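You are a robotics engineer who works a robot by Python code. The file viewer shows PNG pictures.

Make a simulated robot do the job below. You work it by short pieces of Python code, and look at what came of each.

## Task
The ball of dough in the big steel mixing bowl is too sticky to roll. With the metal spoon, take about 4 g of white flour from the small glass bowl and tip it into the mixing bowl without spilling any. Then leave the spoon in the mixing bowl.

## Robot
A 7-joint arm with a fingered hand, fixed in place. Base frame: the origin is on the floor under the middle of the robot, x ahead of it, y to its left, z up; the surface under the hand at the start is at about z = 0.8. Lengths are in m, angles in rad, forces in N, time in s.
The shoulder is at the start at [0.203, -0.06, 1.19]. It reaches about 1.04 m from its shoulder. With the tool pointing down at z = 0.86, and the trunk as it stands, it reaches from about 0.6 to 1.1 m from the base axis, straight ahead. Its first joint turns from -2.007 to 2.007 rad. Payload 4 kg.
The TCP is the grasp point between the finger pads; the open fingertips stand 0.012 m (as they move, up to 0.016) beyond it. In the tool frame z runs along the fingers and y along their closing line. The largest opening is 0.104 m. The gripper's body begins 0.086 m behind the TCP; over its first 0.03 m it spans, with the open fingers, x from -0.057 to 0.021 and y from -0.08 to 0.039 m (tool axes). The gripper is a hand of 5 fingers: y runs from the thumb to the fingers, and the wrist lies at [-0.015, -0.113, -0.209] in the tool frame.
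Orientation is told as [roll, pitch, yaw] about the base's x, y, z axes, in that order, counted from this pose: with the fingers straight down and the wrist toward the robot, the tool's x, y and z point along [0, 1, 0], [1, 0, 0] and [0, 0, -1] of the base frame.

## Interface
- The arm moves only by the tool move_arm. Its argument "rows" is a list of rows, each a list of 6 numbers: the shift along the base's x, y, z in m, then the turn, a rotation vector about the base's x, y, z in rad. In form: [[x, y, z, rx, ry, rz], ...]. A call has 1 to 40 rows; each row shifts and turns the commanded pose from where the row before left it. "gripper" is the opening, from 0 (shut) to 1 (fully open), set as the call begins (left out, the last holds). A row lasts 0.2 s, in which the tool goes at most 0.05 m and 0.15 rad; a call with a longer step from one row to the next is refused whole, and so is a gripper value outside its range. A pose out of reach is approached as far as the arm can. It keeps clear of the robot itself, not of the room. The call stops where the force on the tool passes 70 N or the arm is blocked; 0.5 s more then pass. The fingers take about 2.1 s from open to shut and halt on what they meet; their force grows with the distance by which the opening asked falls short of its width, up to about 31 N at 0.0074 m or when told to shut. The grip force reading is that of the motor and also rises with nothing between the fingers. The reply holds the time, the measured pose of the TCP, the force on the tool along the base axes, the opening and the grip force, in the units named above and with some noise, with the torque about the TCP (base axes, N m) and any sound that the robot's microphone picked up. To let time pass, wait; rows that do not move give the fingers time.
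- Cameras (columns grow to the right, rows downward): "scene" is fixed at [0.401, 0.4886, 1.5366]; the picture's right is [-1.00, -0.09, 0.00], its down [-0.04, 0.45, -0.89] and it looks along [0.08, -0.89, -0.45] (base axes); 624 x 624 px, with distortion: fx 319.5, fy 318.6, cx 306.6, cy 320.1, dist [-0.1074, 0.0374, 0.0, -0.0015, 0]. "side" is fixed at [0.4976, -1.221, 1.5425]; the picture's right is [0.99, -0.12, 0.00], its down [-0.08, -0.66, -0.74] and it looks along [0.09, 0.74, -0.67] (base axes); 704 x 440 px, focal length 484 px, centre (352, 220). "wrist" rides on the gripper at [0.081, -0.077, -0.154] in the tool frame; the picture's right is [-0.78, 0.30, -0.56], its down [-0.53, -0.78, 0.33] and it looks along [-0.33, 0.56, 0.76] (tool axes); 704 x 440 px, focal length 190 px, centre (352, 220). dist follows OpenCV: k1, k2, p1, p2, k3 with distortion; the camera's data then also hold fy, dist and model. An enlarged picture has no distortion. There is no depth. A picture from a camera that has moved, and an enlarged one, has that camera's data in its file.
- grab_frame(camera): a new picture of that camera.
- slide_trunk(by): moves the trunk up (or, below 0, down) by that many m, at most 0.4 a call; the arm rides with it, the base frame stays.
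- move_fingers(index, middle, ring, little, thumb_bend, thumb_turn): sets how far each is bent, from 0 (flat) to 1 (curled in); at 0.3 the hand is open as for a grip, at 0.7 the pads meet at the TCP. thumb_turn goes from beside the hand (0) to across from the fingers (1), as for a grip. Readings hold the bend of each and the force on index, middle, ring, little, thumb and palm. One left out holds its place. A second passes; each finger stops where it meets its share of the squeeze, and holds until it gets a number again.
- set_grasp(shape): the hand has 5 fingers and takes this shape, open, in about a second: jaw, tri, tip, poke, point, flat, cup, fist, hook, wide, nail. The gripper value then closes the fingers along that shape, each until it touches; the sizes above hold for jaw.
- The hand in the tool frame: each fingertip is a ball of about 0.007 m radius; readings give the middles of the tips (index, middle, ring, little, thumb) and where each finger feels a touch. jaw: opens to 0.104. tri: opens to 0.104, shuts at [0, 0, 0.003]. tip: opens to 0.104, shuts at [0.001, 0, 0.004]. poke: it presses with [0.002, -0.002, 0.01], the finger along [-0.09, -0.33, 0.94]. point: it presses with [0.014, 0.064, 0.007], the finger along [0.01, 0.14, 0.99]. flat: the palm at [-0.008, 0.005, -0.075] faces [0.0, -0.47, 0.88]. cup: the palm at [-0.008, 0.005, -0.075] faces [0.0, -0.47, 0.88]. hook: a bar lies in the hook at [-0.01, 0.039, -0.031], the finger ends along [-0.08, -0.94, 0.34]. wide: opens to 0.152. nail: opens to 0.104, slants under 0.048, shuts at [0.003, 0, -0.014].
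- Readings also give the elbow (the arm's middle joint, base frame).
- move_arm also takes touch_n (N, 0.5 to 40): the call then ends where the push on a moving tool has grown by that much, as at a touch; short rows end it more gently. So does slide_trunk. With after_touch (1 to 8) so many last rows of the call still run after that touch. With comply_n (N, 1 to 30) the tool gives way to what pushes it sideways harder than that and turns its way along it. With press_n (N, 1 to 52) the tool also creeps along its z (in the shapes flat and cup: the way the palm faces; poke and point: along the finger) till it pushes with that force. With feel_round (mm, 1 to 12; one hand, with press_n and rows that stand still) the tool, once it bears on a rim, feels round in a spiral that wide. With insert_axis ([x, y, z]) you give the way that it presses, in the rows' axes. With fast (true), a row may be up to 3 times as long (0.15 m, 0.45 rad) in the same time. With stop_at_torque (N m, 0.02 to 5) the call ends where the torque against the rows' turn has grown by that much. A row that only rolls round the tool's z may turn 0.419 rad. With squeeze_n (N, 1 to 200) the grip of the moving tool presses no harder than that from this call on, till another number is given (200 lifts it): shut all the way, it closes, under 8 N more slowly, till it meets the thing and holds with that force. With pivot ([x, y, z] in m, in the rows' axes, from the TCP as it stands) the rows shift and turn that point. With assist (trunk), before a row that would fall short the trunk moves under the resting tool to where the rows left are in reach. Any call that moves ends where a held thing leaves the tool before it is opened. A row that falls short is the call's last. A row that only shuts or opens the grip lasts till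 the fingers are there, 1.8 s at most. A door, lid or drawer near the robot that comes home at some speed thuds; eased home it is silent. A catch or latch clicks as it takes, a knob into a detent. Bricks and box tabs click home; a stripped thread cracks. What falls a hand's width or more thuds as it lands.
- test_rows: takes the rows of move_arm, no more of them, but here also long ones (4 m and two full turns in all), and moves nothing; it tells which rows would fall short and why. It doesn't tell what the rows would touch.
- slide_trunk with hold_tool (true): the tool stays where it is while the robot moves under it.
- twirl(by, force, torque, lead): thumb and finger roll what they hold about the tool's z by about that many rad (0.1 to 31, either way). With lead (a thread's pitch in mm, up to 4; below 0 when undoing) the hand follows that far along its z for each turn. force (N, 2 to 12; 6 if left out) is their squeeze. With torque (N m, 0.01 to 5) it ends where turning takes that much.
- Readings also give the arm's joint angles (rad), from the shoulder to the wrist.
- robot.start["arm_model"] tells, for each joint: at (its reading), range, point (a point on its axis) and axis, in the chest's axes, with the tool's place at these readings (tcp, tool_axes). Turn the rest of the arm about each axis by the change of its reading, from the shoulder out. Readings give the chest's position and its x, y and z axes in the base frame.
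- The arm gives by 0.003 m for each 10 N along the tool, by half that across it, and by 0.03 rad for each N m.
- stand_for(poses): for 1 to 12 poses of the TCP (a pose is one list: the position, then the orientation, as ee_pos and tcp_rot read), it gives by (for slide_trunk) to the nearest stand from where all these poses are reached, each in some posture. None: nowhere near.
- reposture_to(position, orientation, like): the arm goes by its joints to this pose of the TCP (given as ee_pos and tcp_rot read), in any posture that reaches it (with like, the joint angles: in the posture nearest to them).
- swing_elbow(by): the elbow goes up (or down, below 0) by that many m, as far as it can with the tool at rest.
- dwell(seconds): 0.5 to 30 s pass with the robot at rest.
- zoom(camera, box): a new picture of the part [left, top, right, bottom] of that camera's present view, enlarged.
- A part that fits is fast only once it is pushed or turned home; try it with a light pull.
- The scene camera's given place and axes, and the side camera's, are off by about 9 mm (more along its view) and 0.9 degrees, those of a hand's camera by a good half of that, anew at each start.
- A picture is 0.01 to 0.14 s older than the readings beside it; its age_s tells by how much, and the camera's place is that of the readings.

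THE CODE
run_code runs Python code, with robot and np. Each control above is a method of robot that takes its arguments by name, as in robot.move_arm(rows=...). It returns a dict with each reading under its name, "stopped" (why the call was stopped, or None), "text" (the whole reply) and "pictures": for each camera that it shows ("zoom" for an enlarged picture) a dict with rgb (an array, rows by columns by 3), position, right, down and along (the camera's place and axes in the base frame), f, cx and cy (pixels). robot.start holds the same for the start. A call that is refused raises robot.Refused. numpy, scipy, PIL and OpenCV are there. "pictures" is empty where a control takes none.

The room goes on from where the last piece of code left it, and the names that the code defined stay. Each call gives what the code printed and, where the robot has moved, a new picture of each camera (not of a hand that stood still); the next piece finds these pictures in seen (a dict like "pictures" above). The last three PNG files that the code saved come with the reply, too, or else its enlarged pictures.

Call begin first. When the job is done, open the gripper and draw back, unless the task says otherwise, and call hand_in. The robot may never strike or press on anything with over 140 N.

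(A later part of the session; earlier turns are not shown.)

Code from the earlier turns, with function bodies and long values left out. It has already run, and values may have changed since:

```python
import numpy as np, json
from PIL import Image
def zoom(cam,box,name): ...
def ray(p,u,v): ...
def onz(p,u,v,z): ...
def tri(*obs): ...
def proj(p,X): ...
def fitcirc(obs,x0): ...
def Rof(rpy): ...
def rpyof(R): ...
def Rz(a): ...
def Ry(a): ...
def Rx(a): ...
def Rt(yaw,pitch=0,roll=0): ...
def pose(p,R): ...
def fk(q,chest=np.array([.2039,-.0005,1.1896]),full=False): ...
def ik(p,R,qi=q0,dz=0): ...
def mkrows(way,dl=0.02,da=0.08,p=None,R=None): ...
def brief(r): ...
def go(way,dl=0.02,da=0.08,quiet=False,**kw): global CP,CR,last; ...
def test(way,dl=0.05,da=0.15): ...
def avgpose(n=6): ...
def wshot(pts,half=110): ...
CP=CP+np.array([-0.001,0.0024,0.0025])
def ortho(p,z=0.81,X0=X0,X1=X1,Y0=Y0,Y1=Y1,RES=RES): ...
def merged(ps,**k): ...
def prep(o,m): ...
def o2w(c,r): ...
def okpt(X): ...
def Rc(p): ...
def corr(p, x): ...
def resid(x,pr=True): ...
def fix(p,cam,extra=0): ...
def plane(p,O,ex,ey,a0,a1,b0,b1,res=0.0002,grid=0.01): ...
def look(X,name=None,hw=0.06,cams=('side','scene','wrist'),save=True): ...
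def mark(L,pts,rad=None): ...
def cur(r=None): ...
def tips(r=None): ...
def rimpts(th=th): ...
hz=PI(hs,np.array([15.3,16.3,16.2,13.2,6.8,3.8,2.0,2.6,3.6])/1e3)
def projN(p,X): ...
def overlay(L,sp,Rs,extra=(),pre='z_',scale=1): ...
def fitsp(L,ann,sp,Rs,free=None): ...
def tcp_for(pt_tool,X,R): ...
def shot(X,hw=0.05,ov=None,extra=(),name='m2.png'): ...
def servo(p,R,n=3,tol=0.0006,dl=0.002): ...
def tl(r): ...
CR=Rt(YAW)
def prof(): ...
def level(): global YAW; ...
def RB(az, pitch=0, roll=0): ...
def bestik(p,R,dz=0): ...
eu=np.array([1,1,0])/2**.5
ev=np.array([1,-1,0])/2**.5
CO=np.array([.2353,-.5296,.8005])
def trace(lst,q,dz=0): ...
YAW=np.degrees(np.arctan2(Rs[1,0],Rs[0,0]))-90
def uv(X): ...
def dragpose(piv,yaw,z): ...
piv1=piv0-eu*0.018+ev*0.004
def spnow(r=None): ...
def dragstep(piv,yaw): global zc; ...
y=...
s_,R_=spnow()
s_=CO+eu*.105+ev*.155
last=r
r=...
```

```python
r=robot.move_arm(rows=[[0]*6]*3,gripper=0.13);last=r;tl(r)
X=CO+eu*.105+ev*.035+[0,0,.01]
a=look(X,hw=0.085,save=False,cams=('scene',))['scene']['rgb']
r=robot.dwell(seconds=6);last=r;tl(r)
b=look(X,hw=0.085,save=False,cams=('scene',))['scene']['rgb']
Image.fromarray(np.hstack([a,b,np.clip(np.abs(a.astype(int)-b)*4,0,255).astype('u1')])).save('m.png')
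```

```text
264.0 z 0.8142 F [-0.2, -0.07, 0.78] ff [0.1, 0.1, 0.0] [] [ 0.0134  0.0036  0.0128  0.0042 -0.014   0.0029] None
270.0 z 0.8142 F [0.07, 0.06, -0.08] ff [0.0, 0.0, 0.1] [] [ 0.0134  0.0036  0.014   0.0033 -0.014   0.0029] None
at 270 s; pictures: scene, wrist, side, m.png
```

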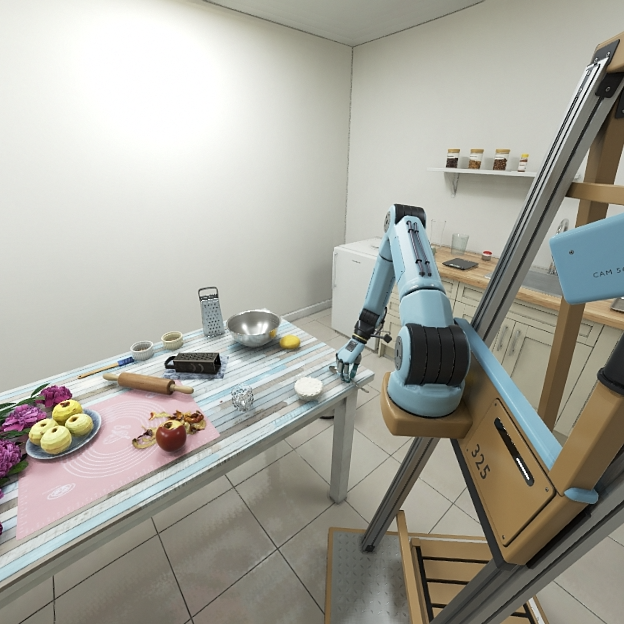

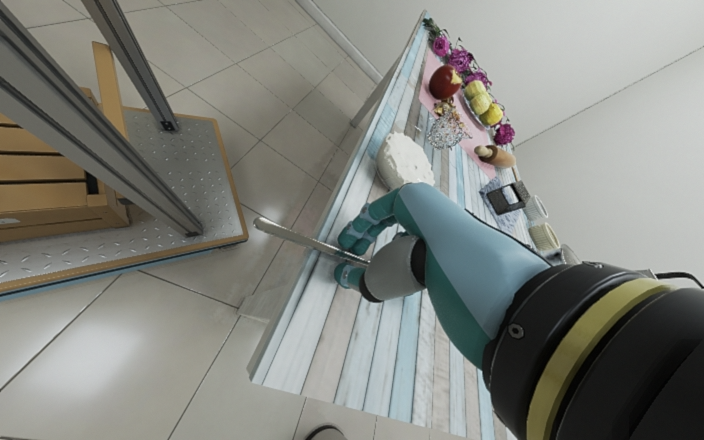

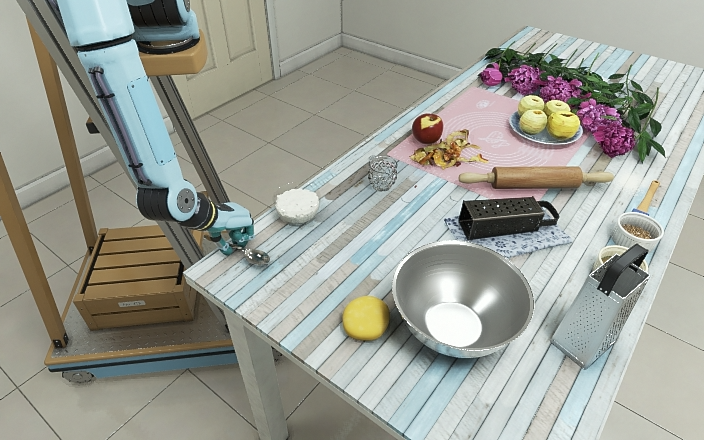

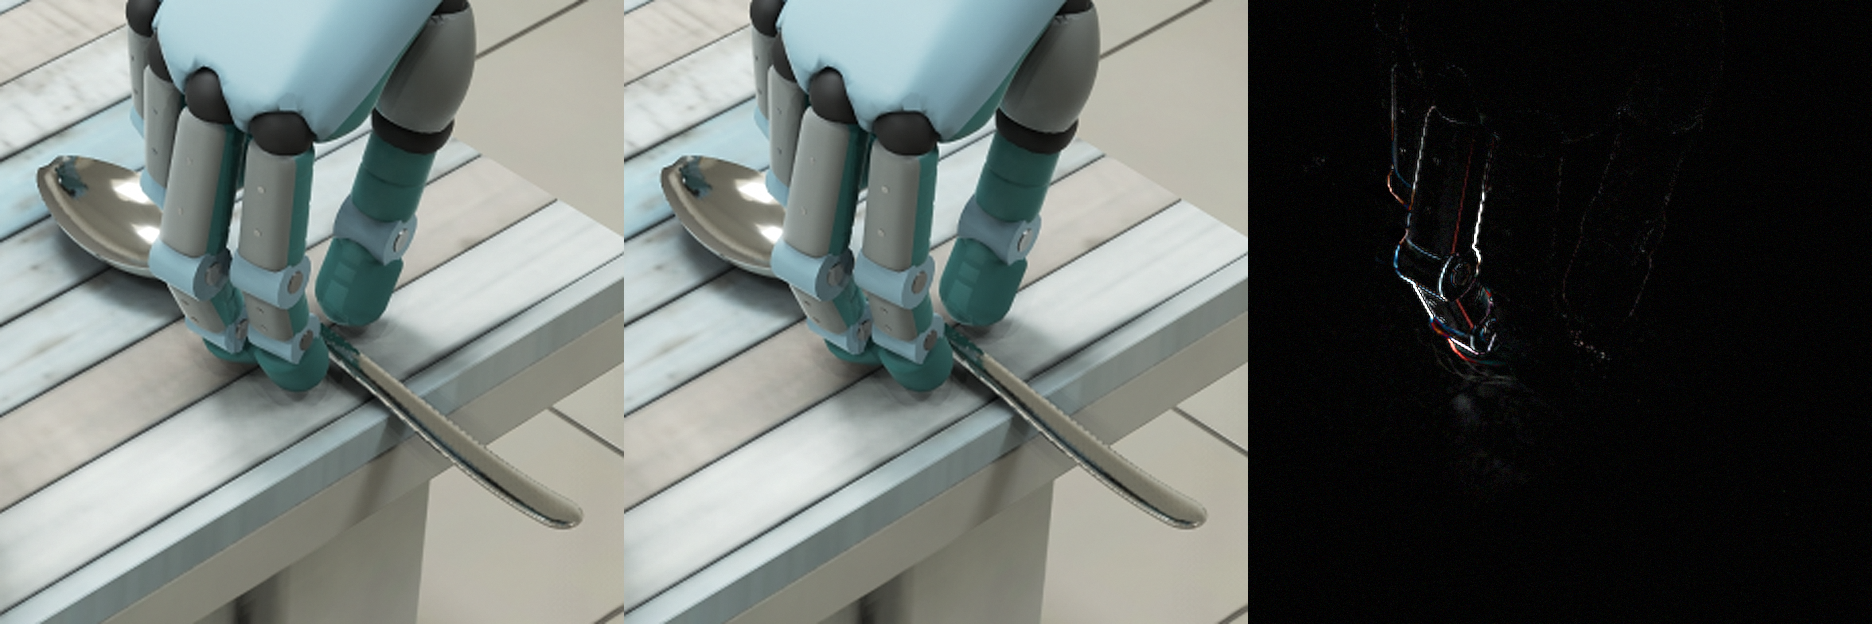

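```python
go((CP+[0,0,0.025],CR),dl=0.004,quiet=True)
go((CP+[0,0,0.10],CR),dl=0.015,gripper=0.35)
qa=np.array(last['joint angles'])
pH=CO+eu*0.10-ev*0.0+[0,0,0.15]
qb,e1,e2=ik(pH,RB(-45),np.array([1.6,1.1,0,1.9,.7,1.0,0.05]));print(qa,qb,e1,e2)
way=[]
for t in np.linspace(0,1,9)[1:]:
    _,Rr=fk(qa+(qb-qa)*t);u_,_,vt=np.linalg.svd(Rr);way.append((CP+(pH-CP)*t,u_@vt))
way[-1]=(pH,RB(-45))
test(way)
```

```text
t 274.0 pos [0.3326, -0.4787, 0.9385] rot [0.004, -0.006, 0.784] F [-0.4, -0.9, 0.3] T [0.0, -0.02, 0.0] w 0.0368 ff [0.0, 0.1, 0.0, 0.0, 0.0, 0.0] stopped None
   > joints allow a turn about the tool's z of: [5.76, -2.269]
  err [-0.003   0.0024 -0.0001] [ 0.007 -0.001 -0.001] q [1.559, 0.763, 0.133, 1.957, 0.52, 0.923, -2.649]
[ 1.559  0.763  0.133  1.957  0.52   0.923 -2.649] [ 1.6207  0.9586 -0.0697  1.8255  0.6126  1.2448  0.1962] 1.0480803092445162e-06 3.225139873305148e-06
every row is in reach
fingertips at the last pose, as now bent (base frame): [[0.313, -0.459, 0.926], [0.301, -0.447, 0.927], [0.247, -0.478, 0.959], [0.234, -0.474, 0.96], [0.306, -0.453, 0.978]]
at 274 s; pictures: scene, wrist, side
```

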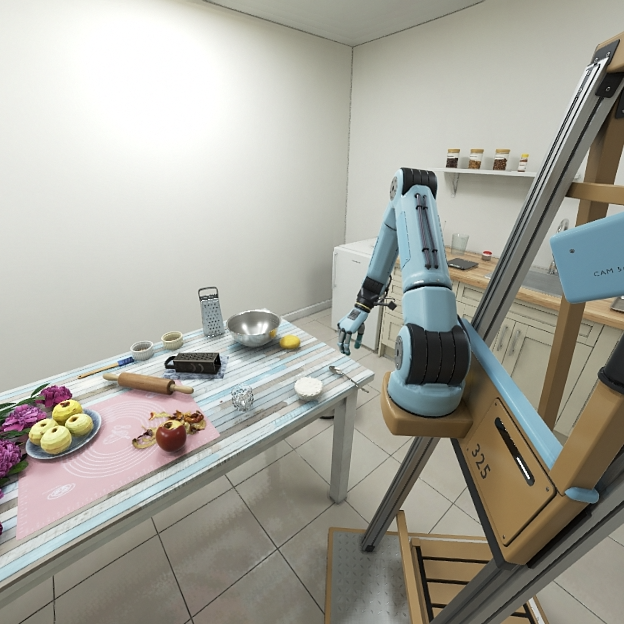

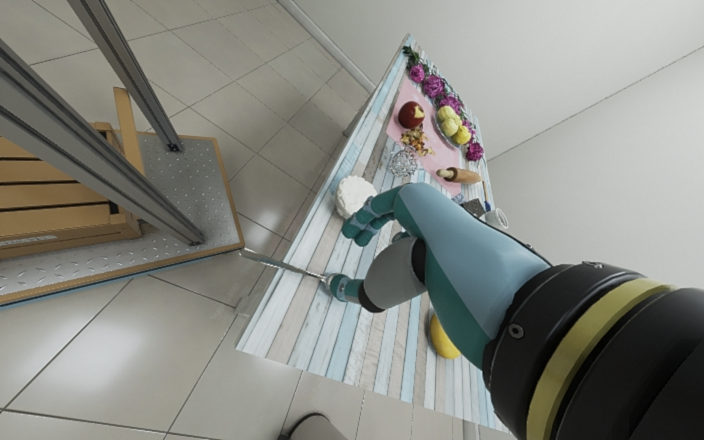

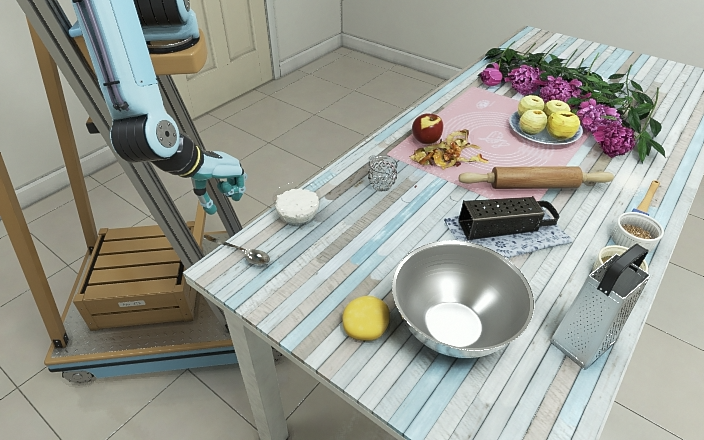

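```python
go(way,dl=0.03,da=0.1)
pv=CO+eu*0.05-ev*0.04+[0,0,0.07]
test((pv,RB(-45)));go((pv,RB(-45)),dl=0.015)
L=look(CO+eu*.105+ev*.035+[0,0,.0],hw=0.085)
```

```text
t 280.9 pos [0.3073, -0.4569, 0.9509] rot [0.121, 1.565, -2.23] F [-0.8, -0.6, -0.4] T [-0.03, -0.03, -0.02] w 0.0368 ff [0.0, 0.0, 0.0, 0.1, 0.0, 0.1] stopped None
   > joints allow a turn about the tool's z of: [1.396, -2.094]
  err [0.0013 0.002  0.0004] [-0.005  0.004  0.005] q [1.265, 1.052, -0.541, 1.838, 0.902, 1.475, -0.073]
every row is in reach
fingertips at the last pose, as now bent (base frame): [[0.25, -0.467, 0.847], [0.238, -0.455, 0.847], [0.184, -0.485, 0.88], [0.171, -0.481, 0.881], [0.243, -0.46, 0.898]]
t 282.8 pos [0.2409, -0.4633, 0.8741] rot [0.314, 1.569, -2.037] F [-0.2, -0.1, -1.0] T [0.04, 0.01, -0.06] w 0.0368 ff [0.1, 0.0, 0.0, 0.0, 0.0, 0.0] stopped None
   > joints allow a turn about the tool's z of: [1.396, -1.222]
  err [-0.0015  0.0027  0.0036] [-0.002  0.001  0.005] q [1.401, 1.236, -0.522, 1.696, 0.887, 1.452, -0.159]
at 283 s; pictures: scene, wrist, side, z_side.png, z_scene.png, z_wrist.png
```

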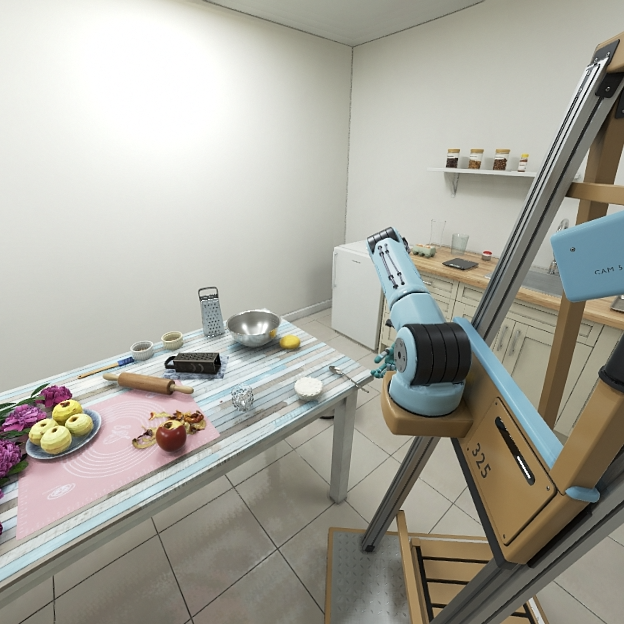

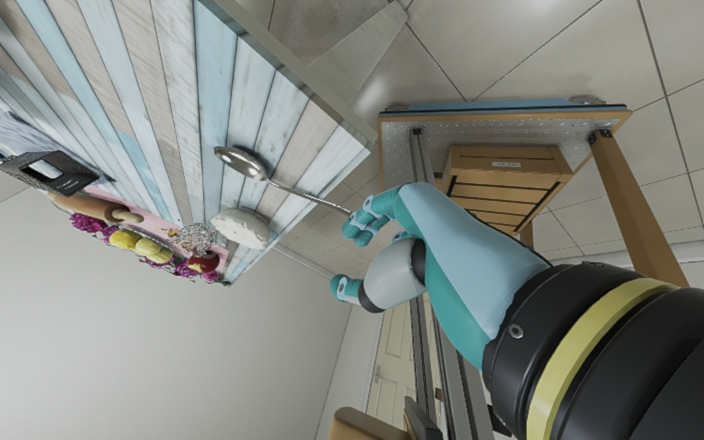

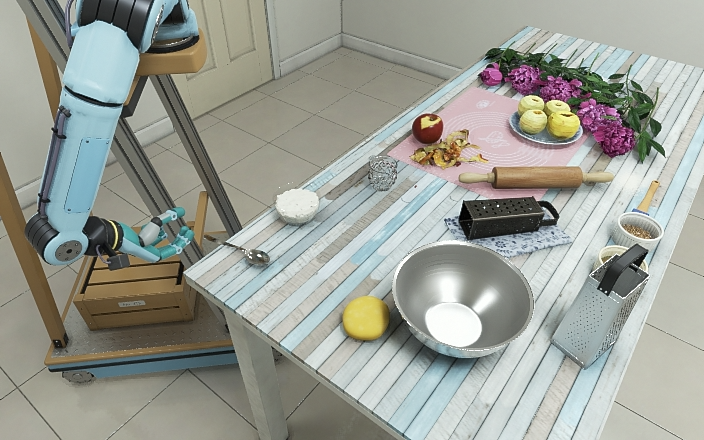

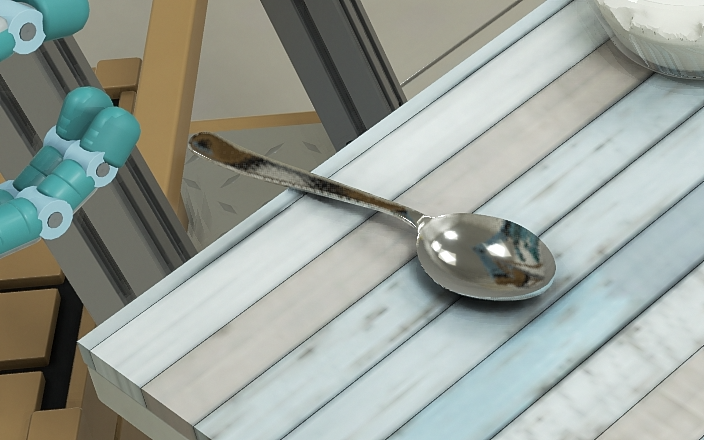

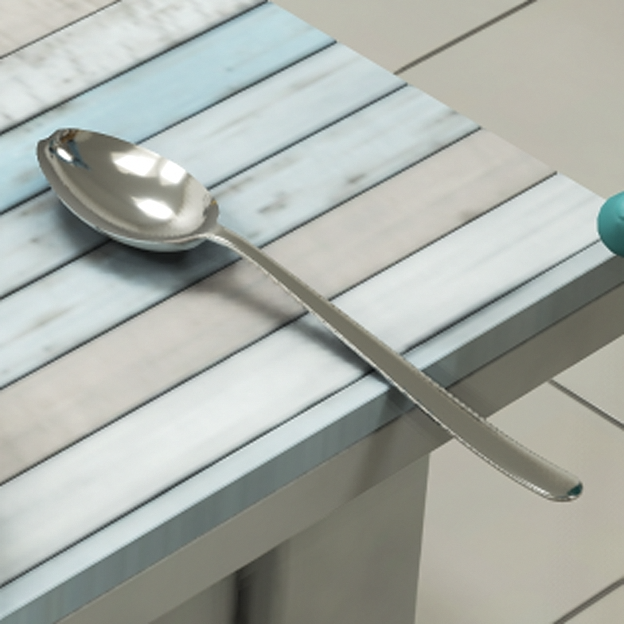

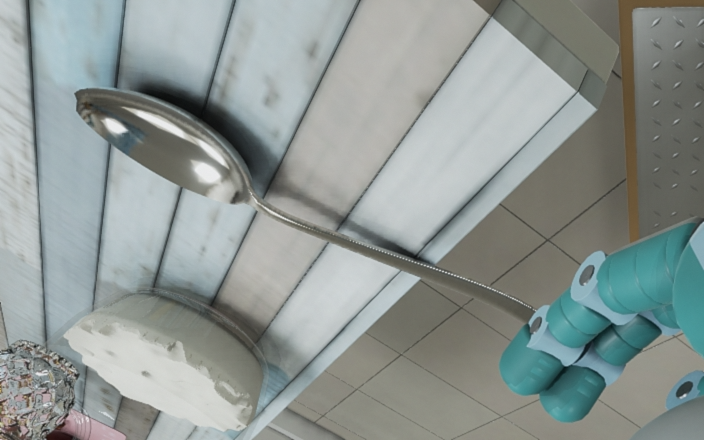

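```python
ann={'side':dict(tip=(552,280),neck=(419,220),end=(190,138),rim=[(440,215),(475,213),(515,225),(548,250),(530,296),(490,299),(450,290),(423,264)],han=[(240,149),(320,176),(240,171),(320,194)]),
'scene':dict(tip=(43,143),neck=(214,226),end=(581,492),rim=[(75,129),(120,139),(165,159),(205,191),(55,178),(95,213),(140,234),(180,239)],han=[(370,334),(490,424),(360,358),(480,455)])}
R_=Rz(np.radians(135))@Ry(np.radians(3.5))
sp,Rs=fitsp(L,ann,CO+eu*.105+ev*.128,R_)
print('tip uv',uv(sp),'end uv',uv(sp+Rs@[.1865,0,.0036]))
o=overlay(L,sp,Rs,extra=(np.linspace(CO,CO+eu*.25,400),np.linspace(CO,CO+ev*.25,400),np.repeat(tips()[[0,1,4]],4,0)))
for s_ in (.14,.15,.16,.17,.18): X=sp+Rs@[s_,0,hz(s_)];print(s_,X,uv(X))
```

```text
rms mm 0.8 origin [ 0.4106 -0.5368  0.8038] yaw,pitch,roll [140.613    3.9176  -3.7066]
tip uv [0.1189 0.1291] end uv [ 0.1004 -0.0563]
0.14 [ 0.3022 -0.4482  0.7994] [ 0.1048 -0.0102]
0.15 [ 0.2946 -0.4419  0.7974] [ 0.104  -0.0201]
0.16 [ 0.287  -0.4355  0.7955] [ 0.1031 -0.0299]
0.17 [ 0.2794 -0.4292  0.7942] [ 0.1021 -0.0398]
0.18 [ 0.2716 -0.4229  0.7941] [ 0.1011 -0.0498]
at 283 s; pictures: z_side.png, z_scene.png, z_wrist.png
```

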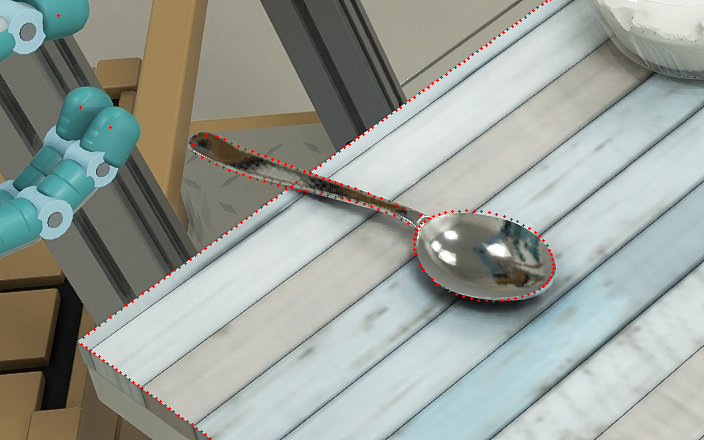

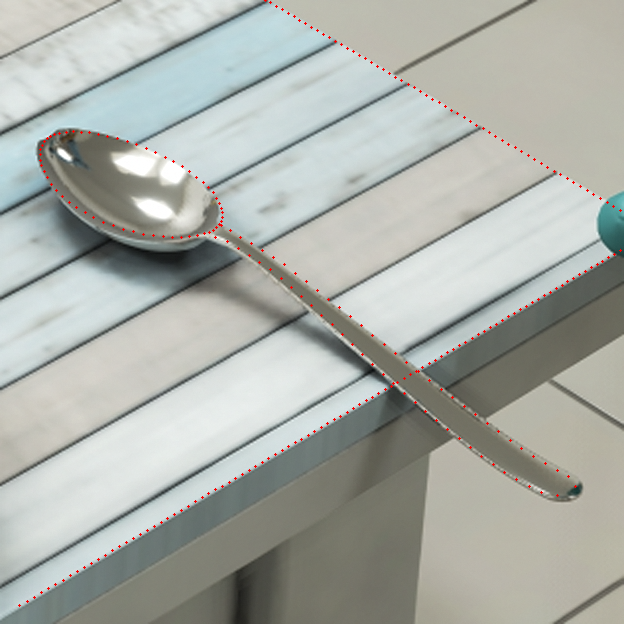

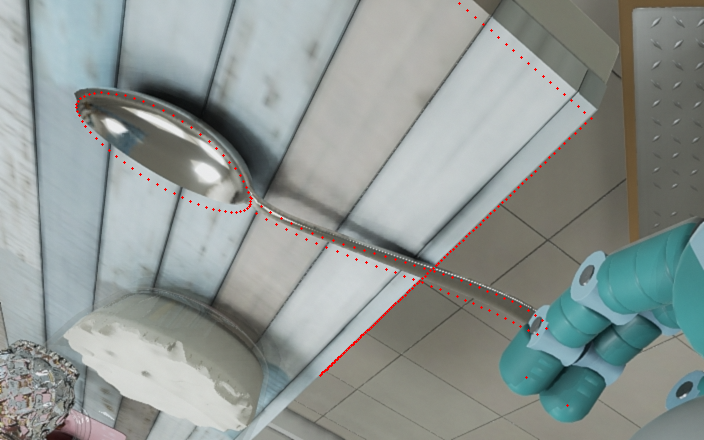

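```python
SG=0.162
hp=sp+Rs@[SG,0,hz(SG)]+[0,0,-0.0008]
Rg=RB(-47,-8)
pg=hp-Rg@[0,0,0.003]
pre=pg-Rg@[0,0,0.035]
print(pg,uv(pg))
a=pre-ev*0.015
test([(a+[0,0,.04],Rg),(a,Rg),(pre,Rg),(pg,Rg)])
go([(a+[0,0,.04],Rg),(a,Rg)],dl=0.008,gripper=0.28)
go((pre,Rg),dl=0.003,touch_n=3)
servo(pre,Rg,n=2)
L=look(hp-eu*.01,hw=0.055,save=False)
o=overlay(L,sp,Rs,extra=(np.linspace(CO,CO+eu*.25,400),np.repeat(tips()[[0,1,4]],4,0)))
```

```text
[ 0.2833 -0.4363  0.7944] [ 0.0999 -0.032 ]
every row is in reach
fingertips at the last pose, as now bent (base frame): [[0.293, -0.44, 0.773], [0.282, -0.427, 0.771], [0.224, -0.453, 0.8], [0.211, -0.448, 0.8], [0.281, -0.428, 0.822]]
t 285.4 pos [0.2451, -0.4458, 0.7957] rot [1.52, 1.438, -0.863] F [-0.9, -1.0, -0.3] T [0.0, -0.01, -0.02] w 0.031 ff [0.1, 0.0, 0.0, 0.0, 0.0, 0.0] stopped None
   > joints allow a turn about the tool's z of: [1.571, -0.873]
  err [-0.002   0.0038  0.0013] [0.    0.01  0.008] q [1.48, 1.354, -0.433, 1.684, 1.002, 1.339, -0.326]
t 286.9 pos [0.2575, -0.4576, 0.7956] rot [1.521, 1.439, -0.863] F [-0.3, 0.0, -1.3] T [-0.02, 0.01, -0.01] w 0.031 ff [0.0, 0.1, 0.0, 0.1, 0.0, 0.1] stopped None
   > joints allow a turn about the tool's z of: [1.571, -0.873]
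  err [-0.0002  0.0026  0.0012] [0.001 0.01  0.007] q [1.468, 1.358, -0.422, 1.658, 1.009, 1.346, -0.295]
t 288.4 pos [0.2585, -0.4601, 0.7938] rot [1.52, 1.438, -0.868] F [0.2, -0.3, 0.8] T [-0.04, 0.0, 0.01] w 0.031 ff [0.0, 0.0, 0.0, 0.0, 0.0, 0.0] stopped None
   > joints allow a turn about the tool's z of: [1.571, -0.873]
at 288 s; pictures: scene, wrist, side, z_side.png, z_scene.png, z_wrist.png
```

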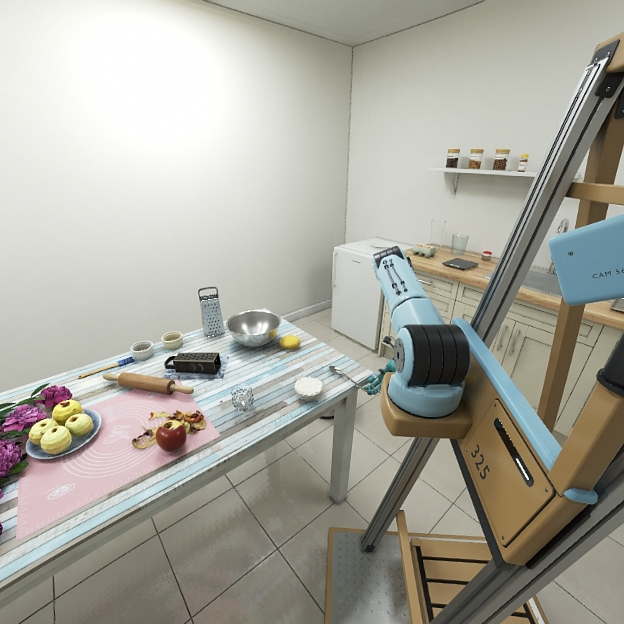

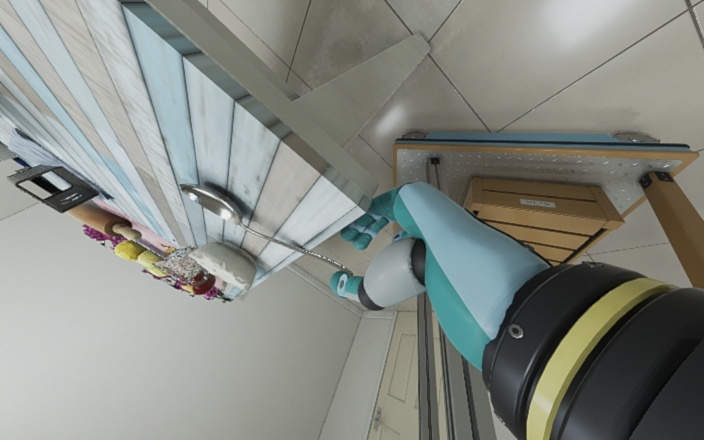

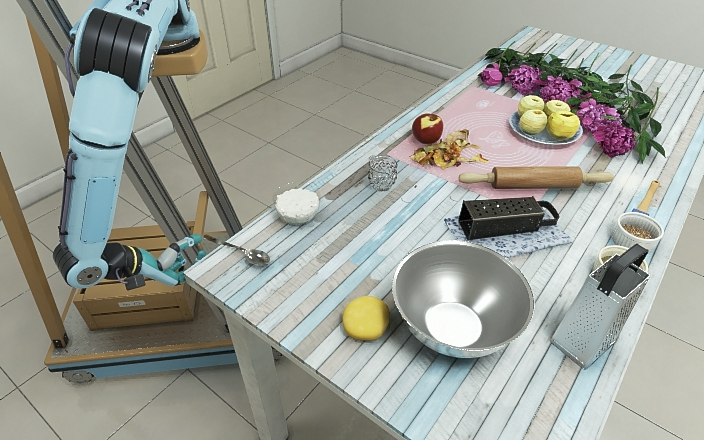

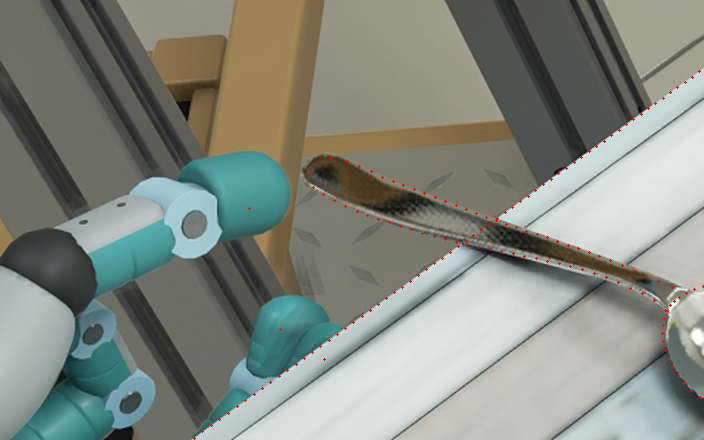

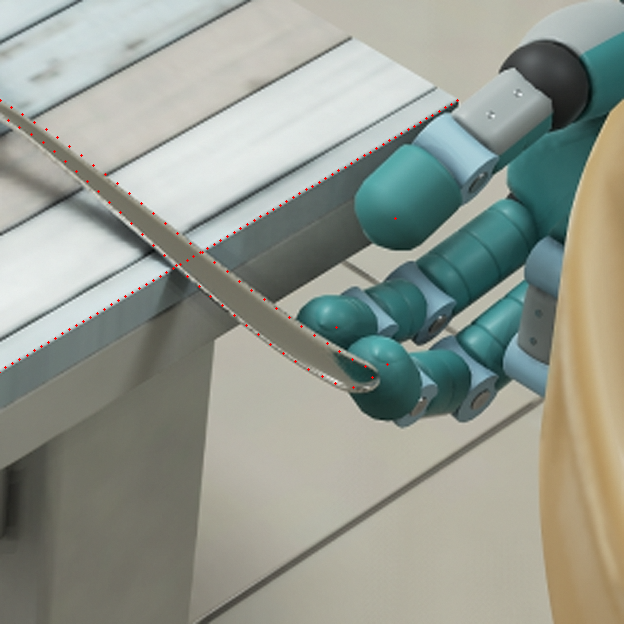

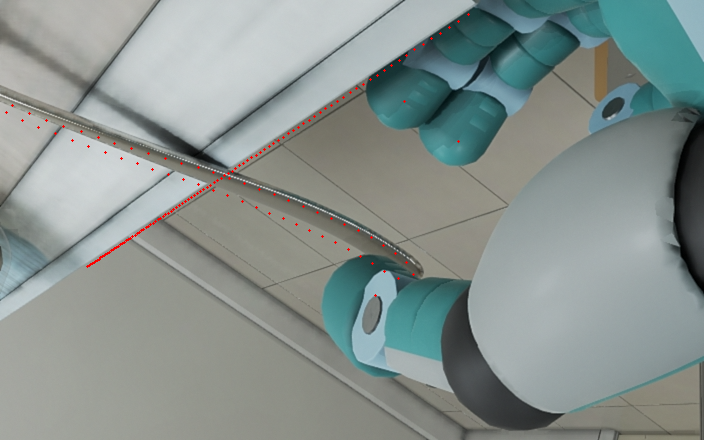

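```python
go((CP+Rg@[0,0,0.035]+[0,0,-0.001],Rg),dl=0.003,touch_n=3)
servo(pg+[0,0,-0.001],Rg,n=2)
last=robot.move_arm(rows=[[0]*6]*3,gripper=0.14);tl(last)
L=look(hp,hw=0.04,save=False)
o=overlay(L,sp,Rs,extra=(np.repeat(tips()[[0,1,4]],4,0),))
print((tips()-sp)@Rs)
```

```text
t 291.3 pos [0.2837, -0.4338, 0.7926] rot [1.52, 1.438, -0.868] F [0.8, -0.2, -0.5] T [0.03, 0.03, 0.01] w 0.031 ff [0.1, 0.0, 0.0, 0.0, 0.1, 0.1] stopped None
   > joints allow a turn about the tool's z of: [1.745, -0.873]
  err [-0.0015  0.0048  0.0012] [0.001 0.01  0.003] q [1.428, 1.34, -0.398, 1.74, 1.049, 1.295, -0.326]
t 292.5 pos [0.2833, -0.4371, 0.793] rot [1.521, 1.44, -0.866] F [-0.5, 0.6, -0.7] T [-0.04, 0.0, 0.0] w 0.031 ff [0.1, 0.0, 0.0, 0.1, 0.0, 0.0] stopped None
   > joints allow a turn about the tool's z of: [1.745, -0.873]
294.3 z 0.7929 F [0.04, 0.16, -0.01] ff [0.1, 0.1, 0.0] [] [ 0.0145  0.0037  0.0146  0.0039 -0.0151  0.0025] None
[[ 0.1524  0.0023 -0.0137]
 [ 0.1694  0.0001 -0.0151]
 [ 0.1941  0.0548  0.0099]
 [ 0.2065  0.0584  0.0107]
 [ 0.1626 -0.0001  0.0152]]
at 294 s; pictures: scene, wrist, side, z_side.png, z_scene.png, z_wrist.png
```

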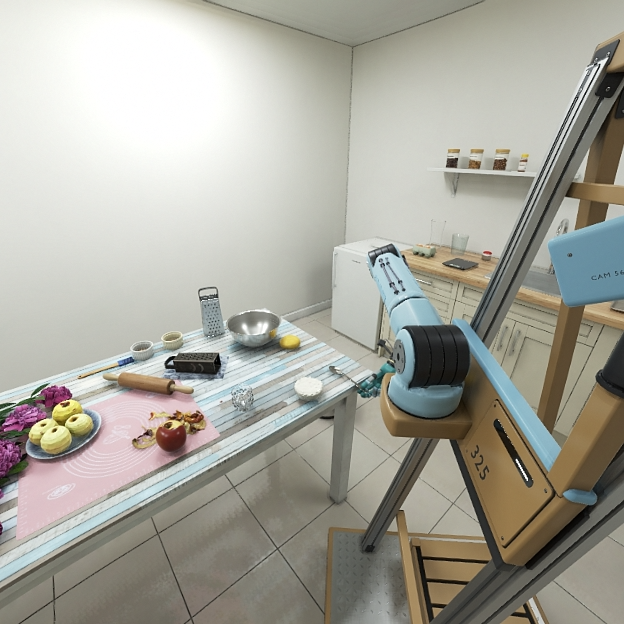

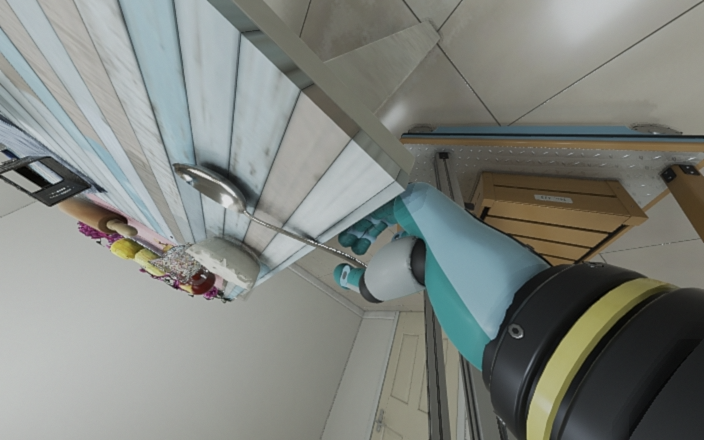

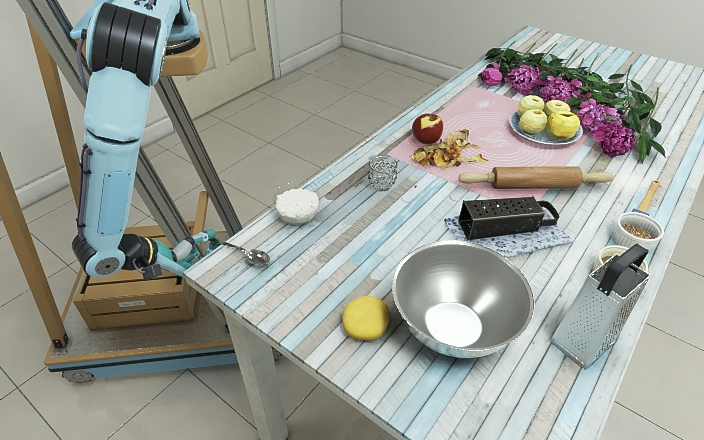

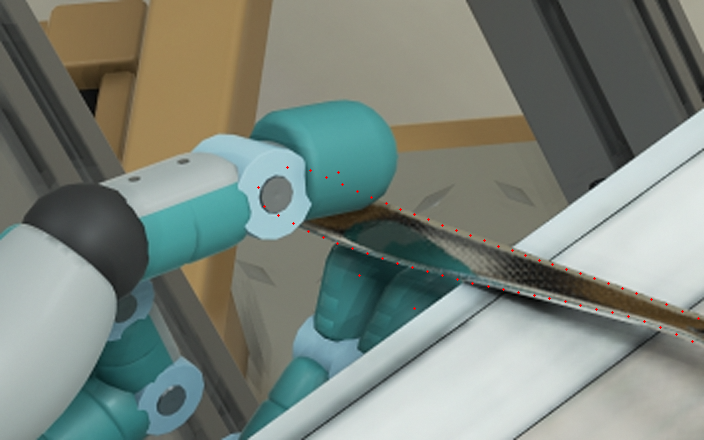

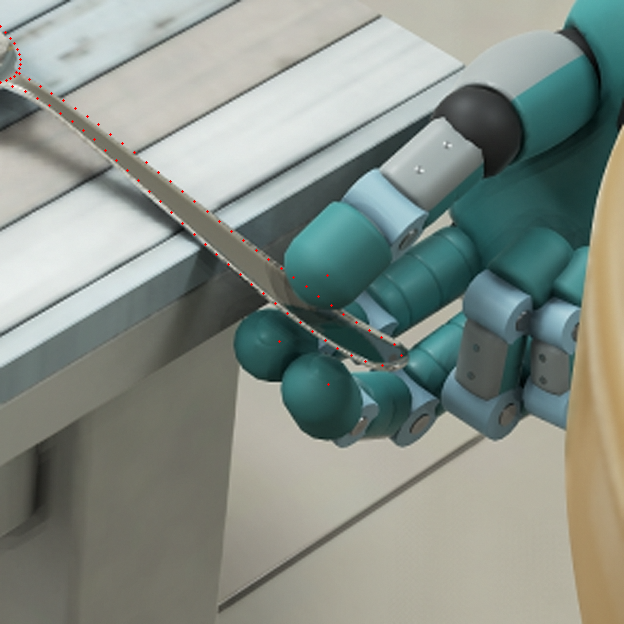

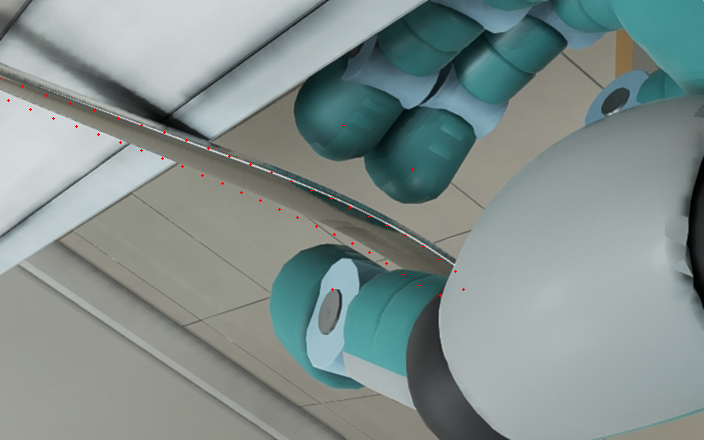

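```python
last=robot.move_arm(rows=[[0]*6]*3,gripper=0.07,squeeze_n=5);tl(last)
last=robot.move_arm(rows=[[0]*6]*6,gripper=0.0,squeeze_n=6);tl(last);print(last['grasp_force'],last['grip_width'])
last=robot.dwell(seconds=1.5);tl(last)
L=shot(sp+Rs@[.1,0,.01],hw=0.08,ov=(sp,Rs))
```

```text
295.6 z 0.7929 F [-0.24, 0.09, 0.43] ff [0.0, 0.0, 0.1] [] [ 0.0111  0.0036  0.0116  0.0044 -0.0117  0.003 ] None
297.2 z 0.7931 F [-0.25, -0.05, 0.7] ff [1.7, 2.1, 5.3] ['touch: [[0.0078, 0.0003, 0.003], [-0.0092, -0.0005, 0.0029], -, -, [0.0018, -0.0024, 0.0034]]'] [ 0.005   0.004   0.0057  0.0026 -0.0081  0.0032] None
6.4 0.0006
298.7 z 0.7931 F [0.28, 0.27, 1.4] ff [1.8, 2.1, 5.3] ['touch: [[0.008, 0.0004, 0.0032], [-0.0093, 0.0001, 0.0036], -, -, [0.0007, -0.0016, 0.0027]]'] [ 0.005   0.004   0.0057  0.0026 -0.0081  0.0032] None
at 299 s; pictures: scene, wrist, side, m2.png
```

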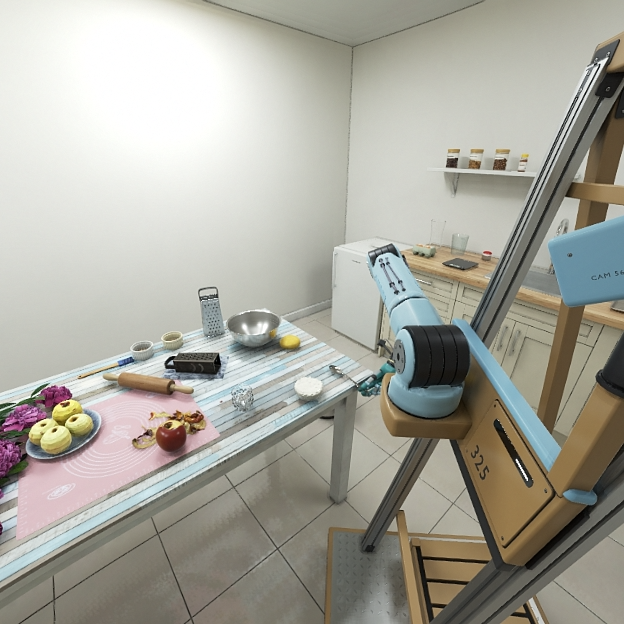

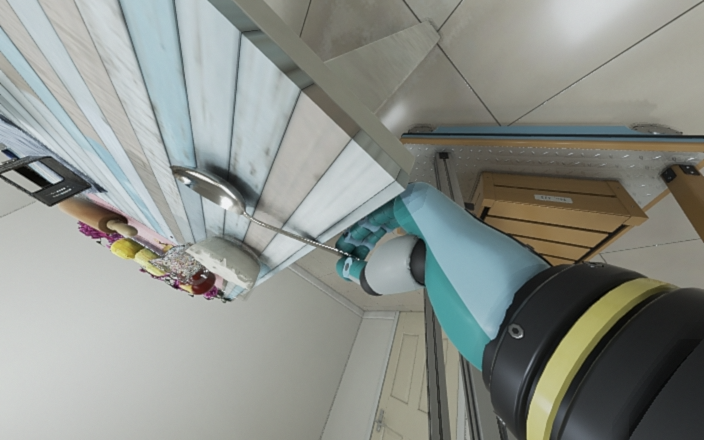

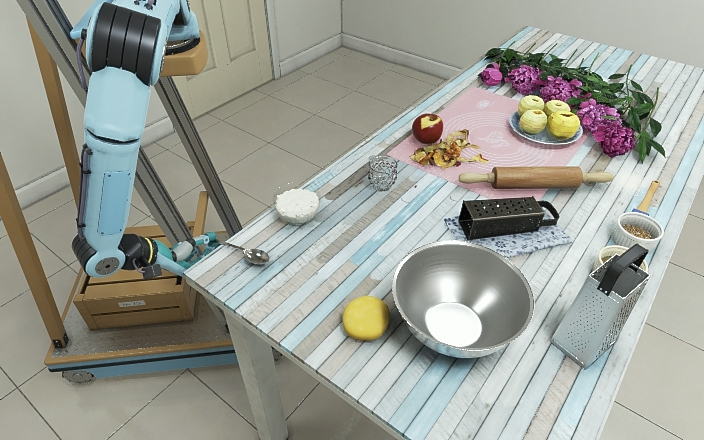

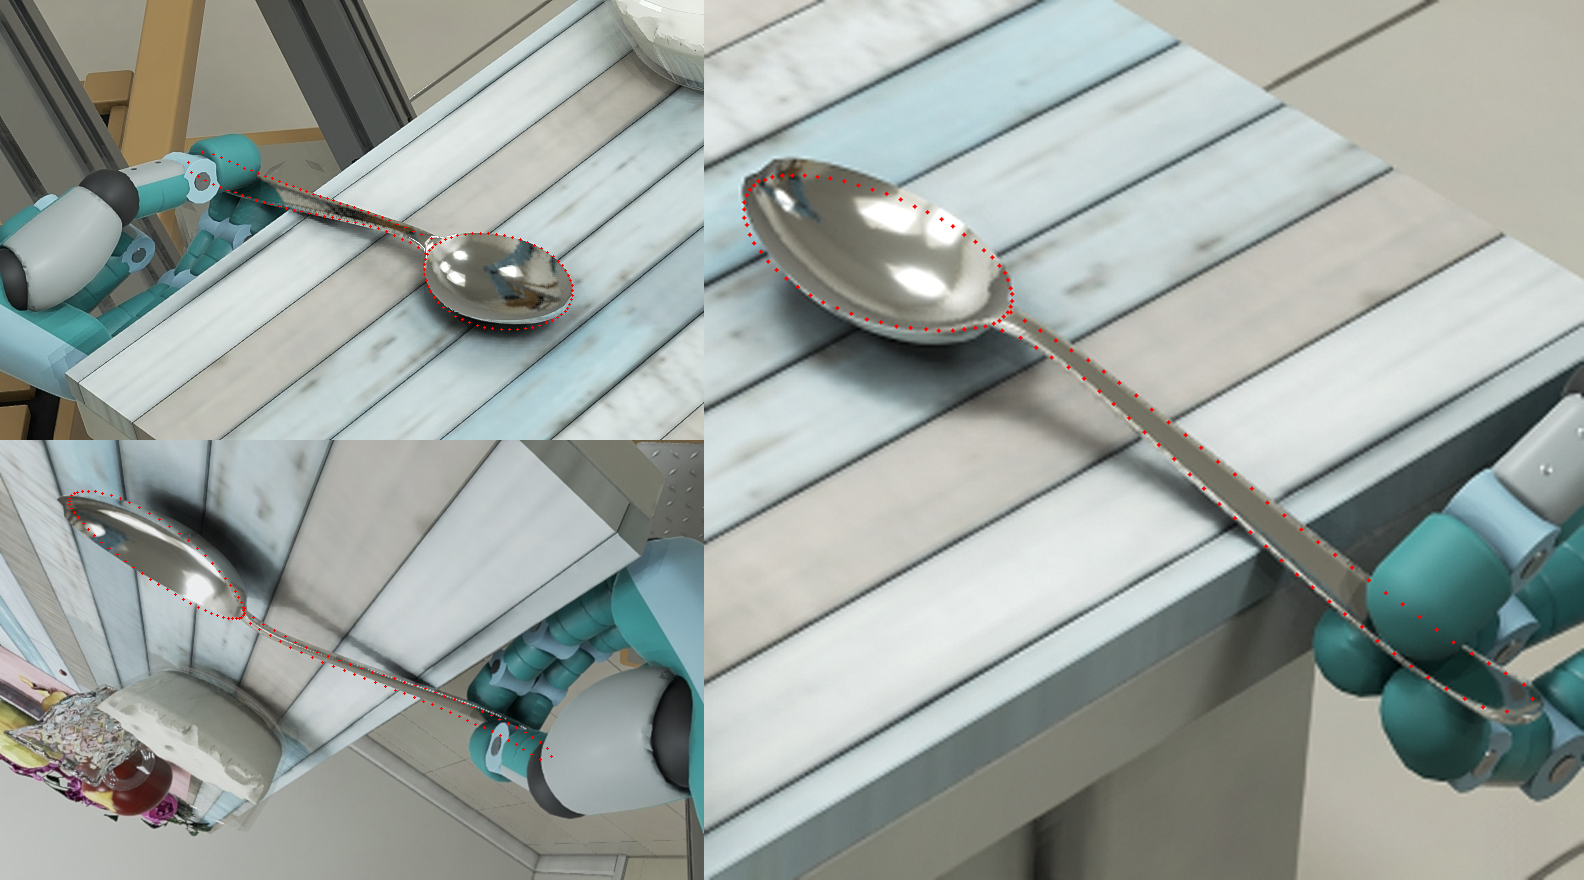

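```python
last=robot.move_arm(rows=[[0]*6]*4,gripper=0.0,squeeze_n=14);tl(last);print(last['grasp_force'],last['grip_width'])
for i in range(3):
    r=go((CP+[0,0,0.004],CR),dl=0.001,quiet=True);tl(r)
    if r['stopped']:break
def wz(box=(160,130,400,280)):
    return robot.zoom(camera='wrist',box=list(box))['pictures']['zoom']
a=wz()['rgb']
last=robot.dwell(seconds=8);tl(last)
b=wz()['rgb']
Image.fromarray(np.vstack([a,b])).save('m.png')
```

```text
299.6 z 0.7931 F [0.16, 0.68, 1.07] ff [5.0, 6.2, 12.6] ['touch: [[0.0085, 0.0005, 0.0027], [-0.0083, 0.0009, 0.0031], -, -, [0.0002, -0.0018, 0.0028]]'] [ 0.0051  0.0042  0.005   0.0026 -0.0065  0.0031] None
13.9 0.0005
300.8 z 0.797 F [-1.0, 0.2, 0.3] ff [5.8, 6.6, 12.1] ['touch: [[0.0077, 0.0012, 0.004], [-0.0079, 0.0014, 0.0031], -, -, [0.0012, 0.0, 0.0034]]'] [ 0.0051  0.0042  0.005   0.0026 -0.0065  0.0031] None
301.9 z 0.8009 F [0.6, 0.2, -0.1] ff [6.3, 6.2, 11.9] ['touch: [[0.0081, 0.0011, 0.0029], [-0.0072, 0.0011, 0.0027], -, -, [0.0007, -0.001, 0.0034]]'] [ 0.0063  0.0033  0.005   0.0026 -0.0061  0.0025] None
303.0 z 0.8033 F [-0.3, 0.5, 0.0] ff [6.6, 5.8, 11.9] ['touch: [[0.0094, 0.001, 0.0042], [-0.0072, 0.0011, 0.0032], -, -, [0.0019, -0.0011, 0.0026]]'] [ 0.0063  0.0033  0.005   0.0026 -0.0061  0.0025] None
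311.0 z 0.8034 F [-0.04, -0.14, -0.21] ff [6.4, 5.7, 11.9] ['touch: [[0.0099, 0.0014, 0.0037], [-0.0076, 0.0008, 0.0019], -, -, [0.0014, -0.0005, 0.0037]]'] [ 0.0062  0.0038  0.005   0.0026 -0.0069  0.0032] None
at 311 s; pictures: scene, wrist, side, m.png
```

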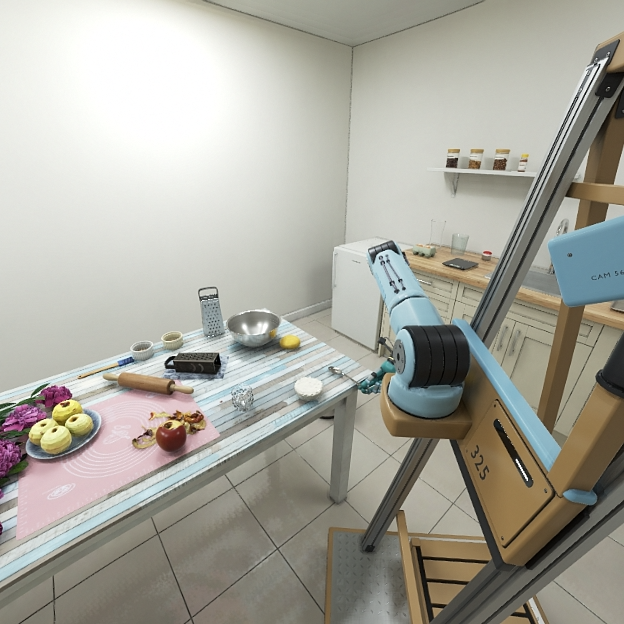

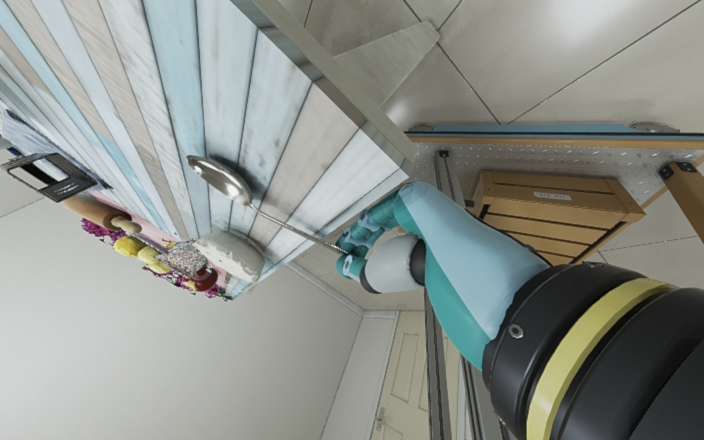

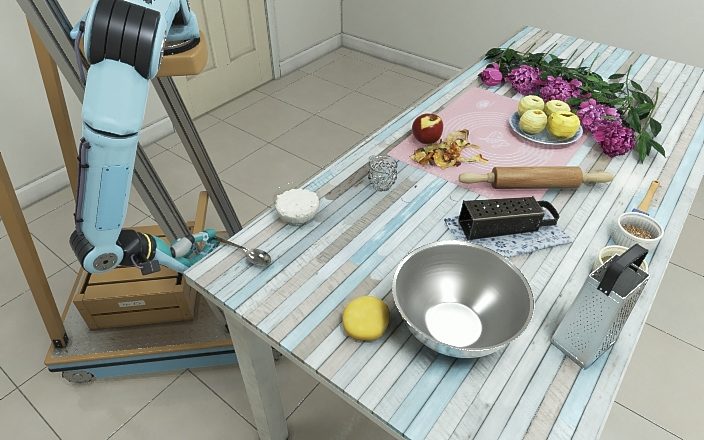

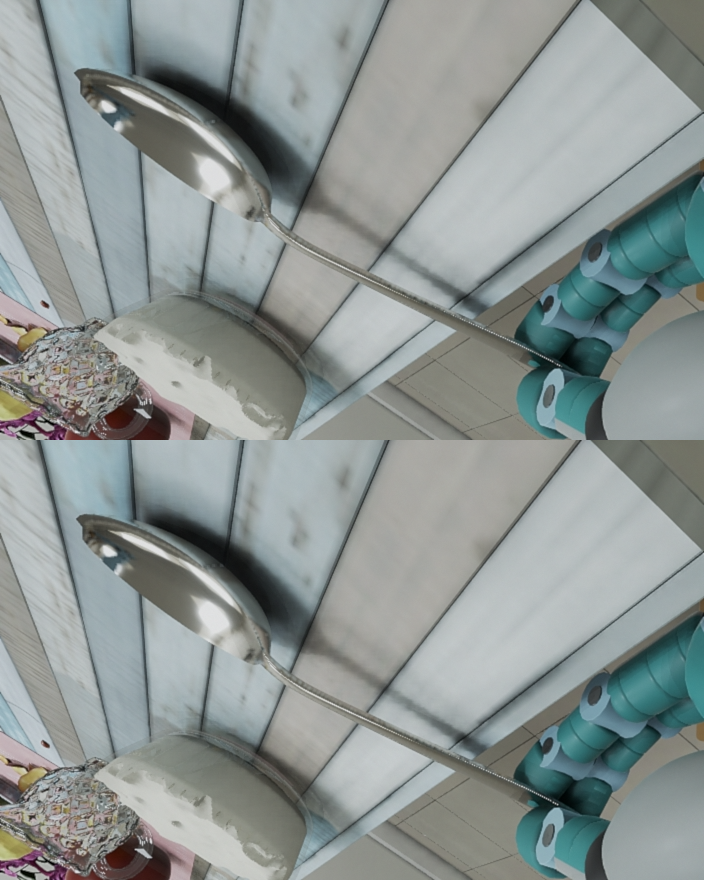

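```python
ims=[]
for i in range(4):
    r=go((CP+[0,0,0.005],CR),dl=0.001,quiet=True)
    last=robot.dwell(seconds=1.5);tl(last);ims.append(wz()['rgb'])
    if r['stopped']:break
Image.fromarray(np.vstack([np.hstack(ims[:2]),np.hstack(ims[2:])])).save('m.png')
```

```text
313.7 z 0.8088 F [0.0, 0.28, -0.59] ff [8.3, 4.1, 12.0] ['touch: [[0.0105, 0.0029, 0.0035], [-0.0096, 0.0004, 0.0019], -, -, [0.0009, -0.001, 0.003]]'] [ 0.0061  0.0038  0.0046  0.0024 -0.0069  0.0032] None
316.4 z 0.8144 F [-0.06, -0.24, -0.21] ff [8.2, 4.4, 12.2] ['touch: [[0.0074, 0.0019, 0.0045], [-0.0077, 0.0001, 0.0029], -, -, [-0.0005, -0.0008, 0.0035]]'] [ 0.006   0.0038  0.0049  0.0029 -0.0062  0.0023] None
319.4 z 0.8184 F [-0.15, 0.07, -0.35] ff [7.7, 5.1, 12.1] ['touch: [[0.0091, -0.0002, 0.0027], [-0.0076, 0.0, 0.0028], -, -, [0.0004, -0.0024, 0.0024]]'] [ 0.0047  0.0038  0.0049  0.0029 -0.0069  0.0028] None
322.1 z 0.8236 F [-0.02, 0.1, -0.26] ff [8.0, 4.7, 11.9] ['touch: [[0.0074, 0.0014, 0.003], [-0.0076, -0.0001, 0.0028], -, -, [-0.0005, -0.0025, 0.0024]]'] [ 0.0062  0.0038  0.0036  0.0025 -0.0069  0.0028] None
at 322 s; pictures: scene, wrist, side, m.png
```

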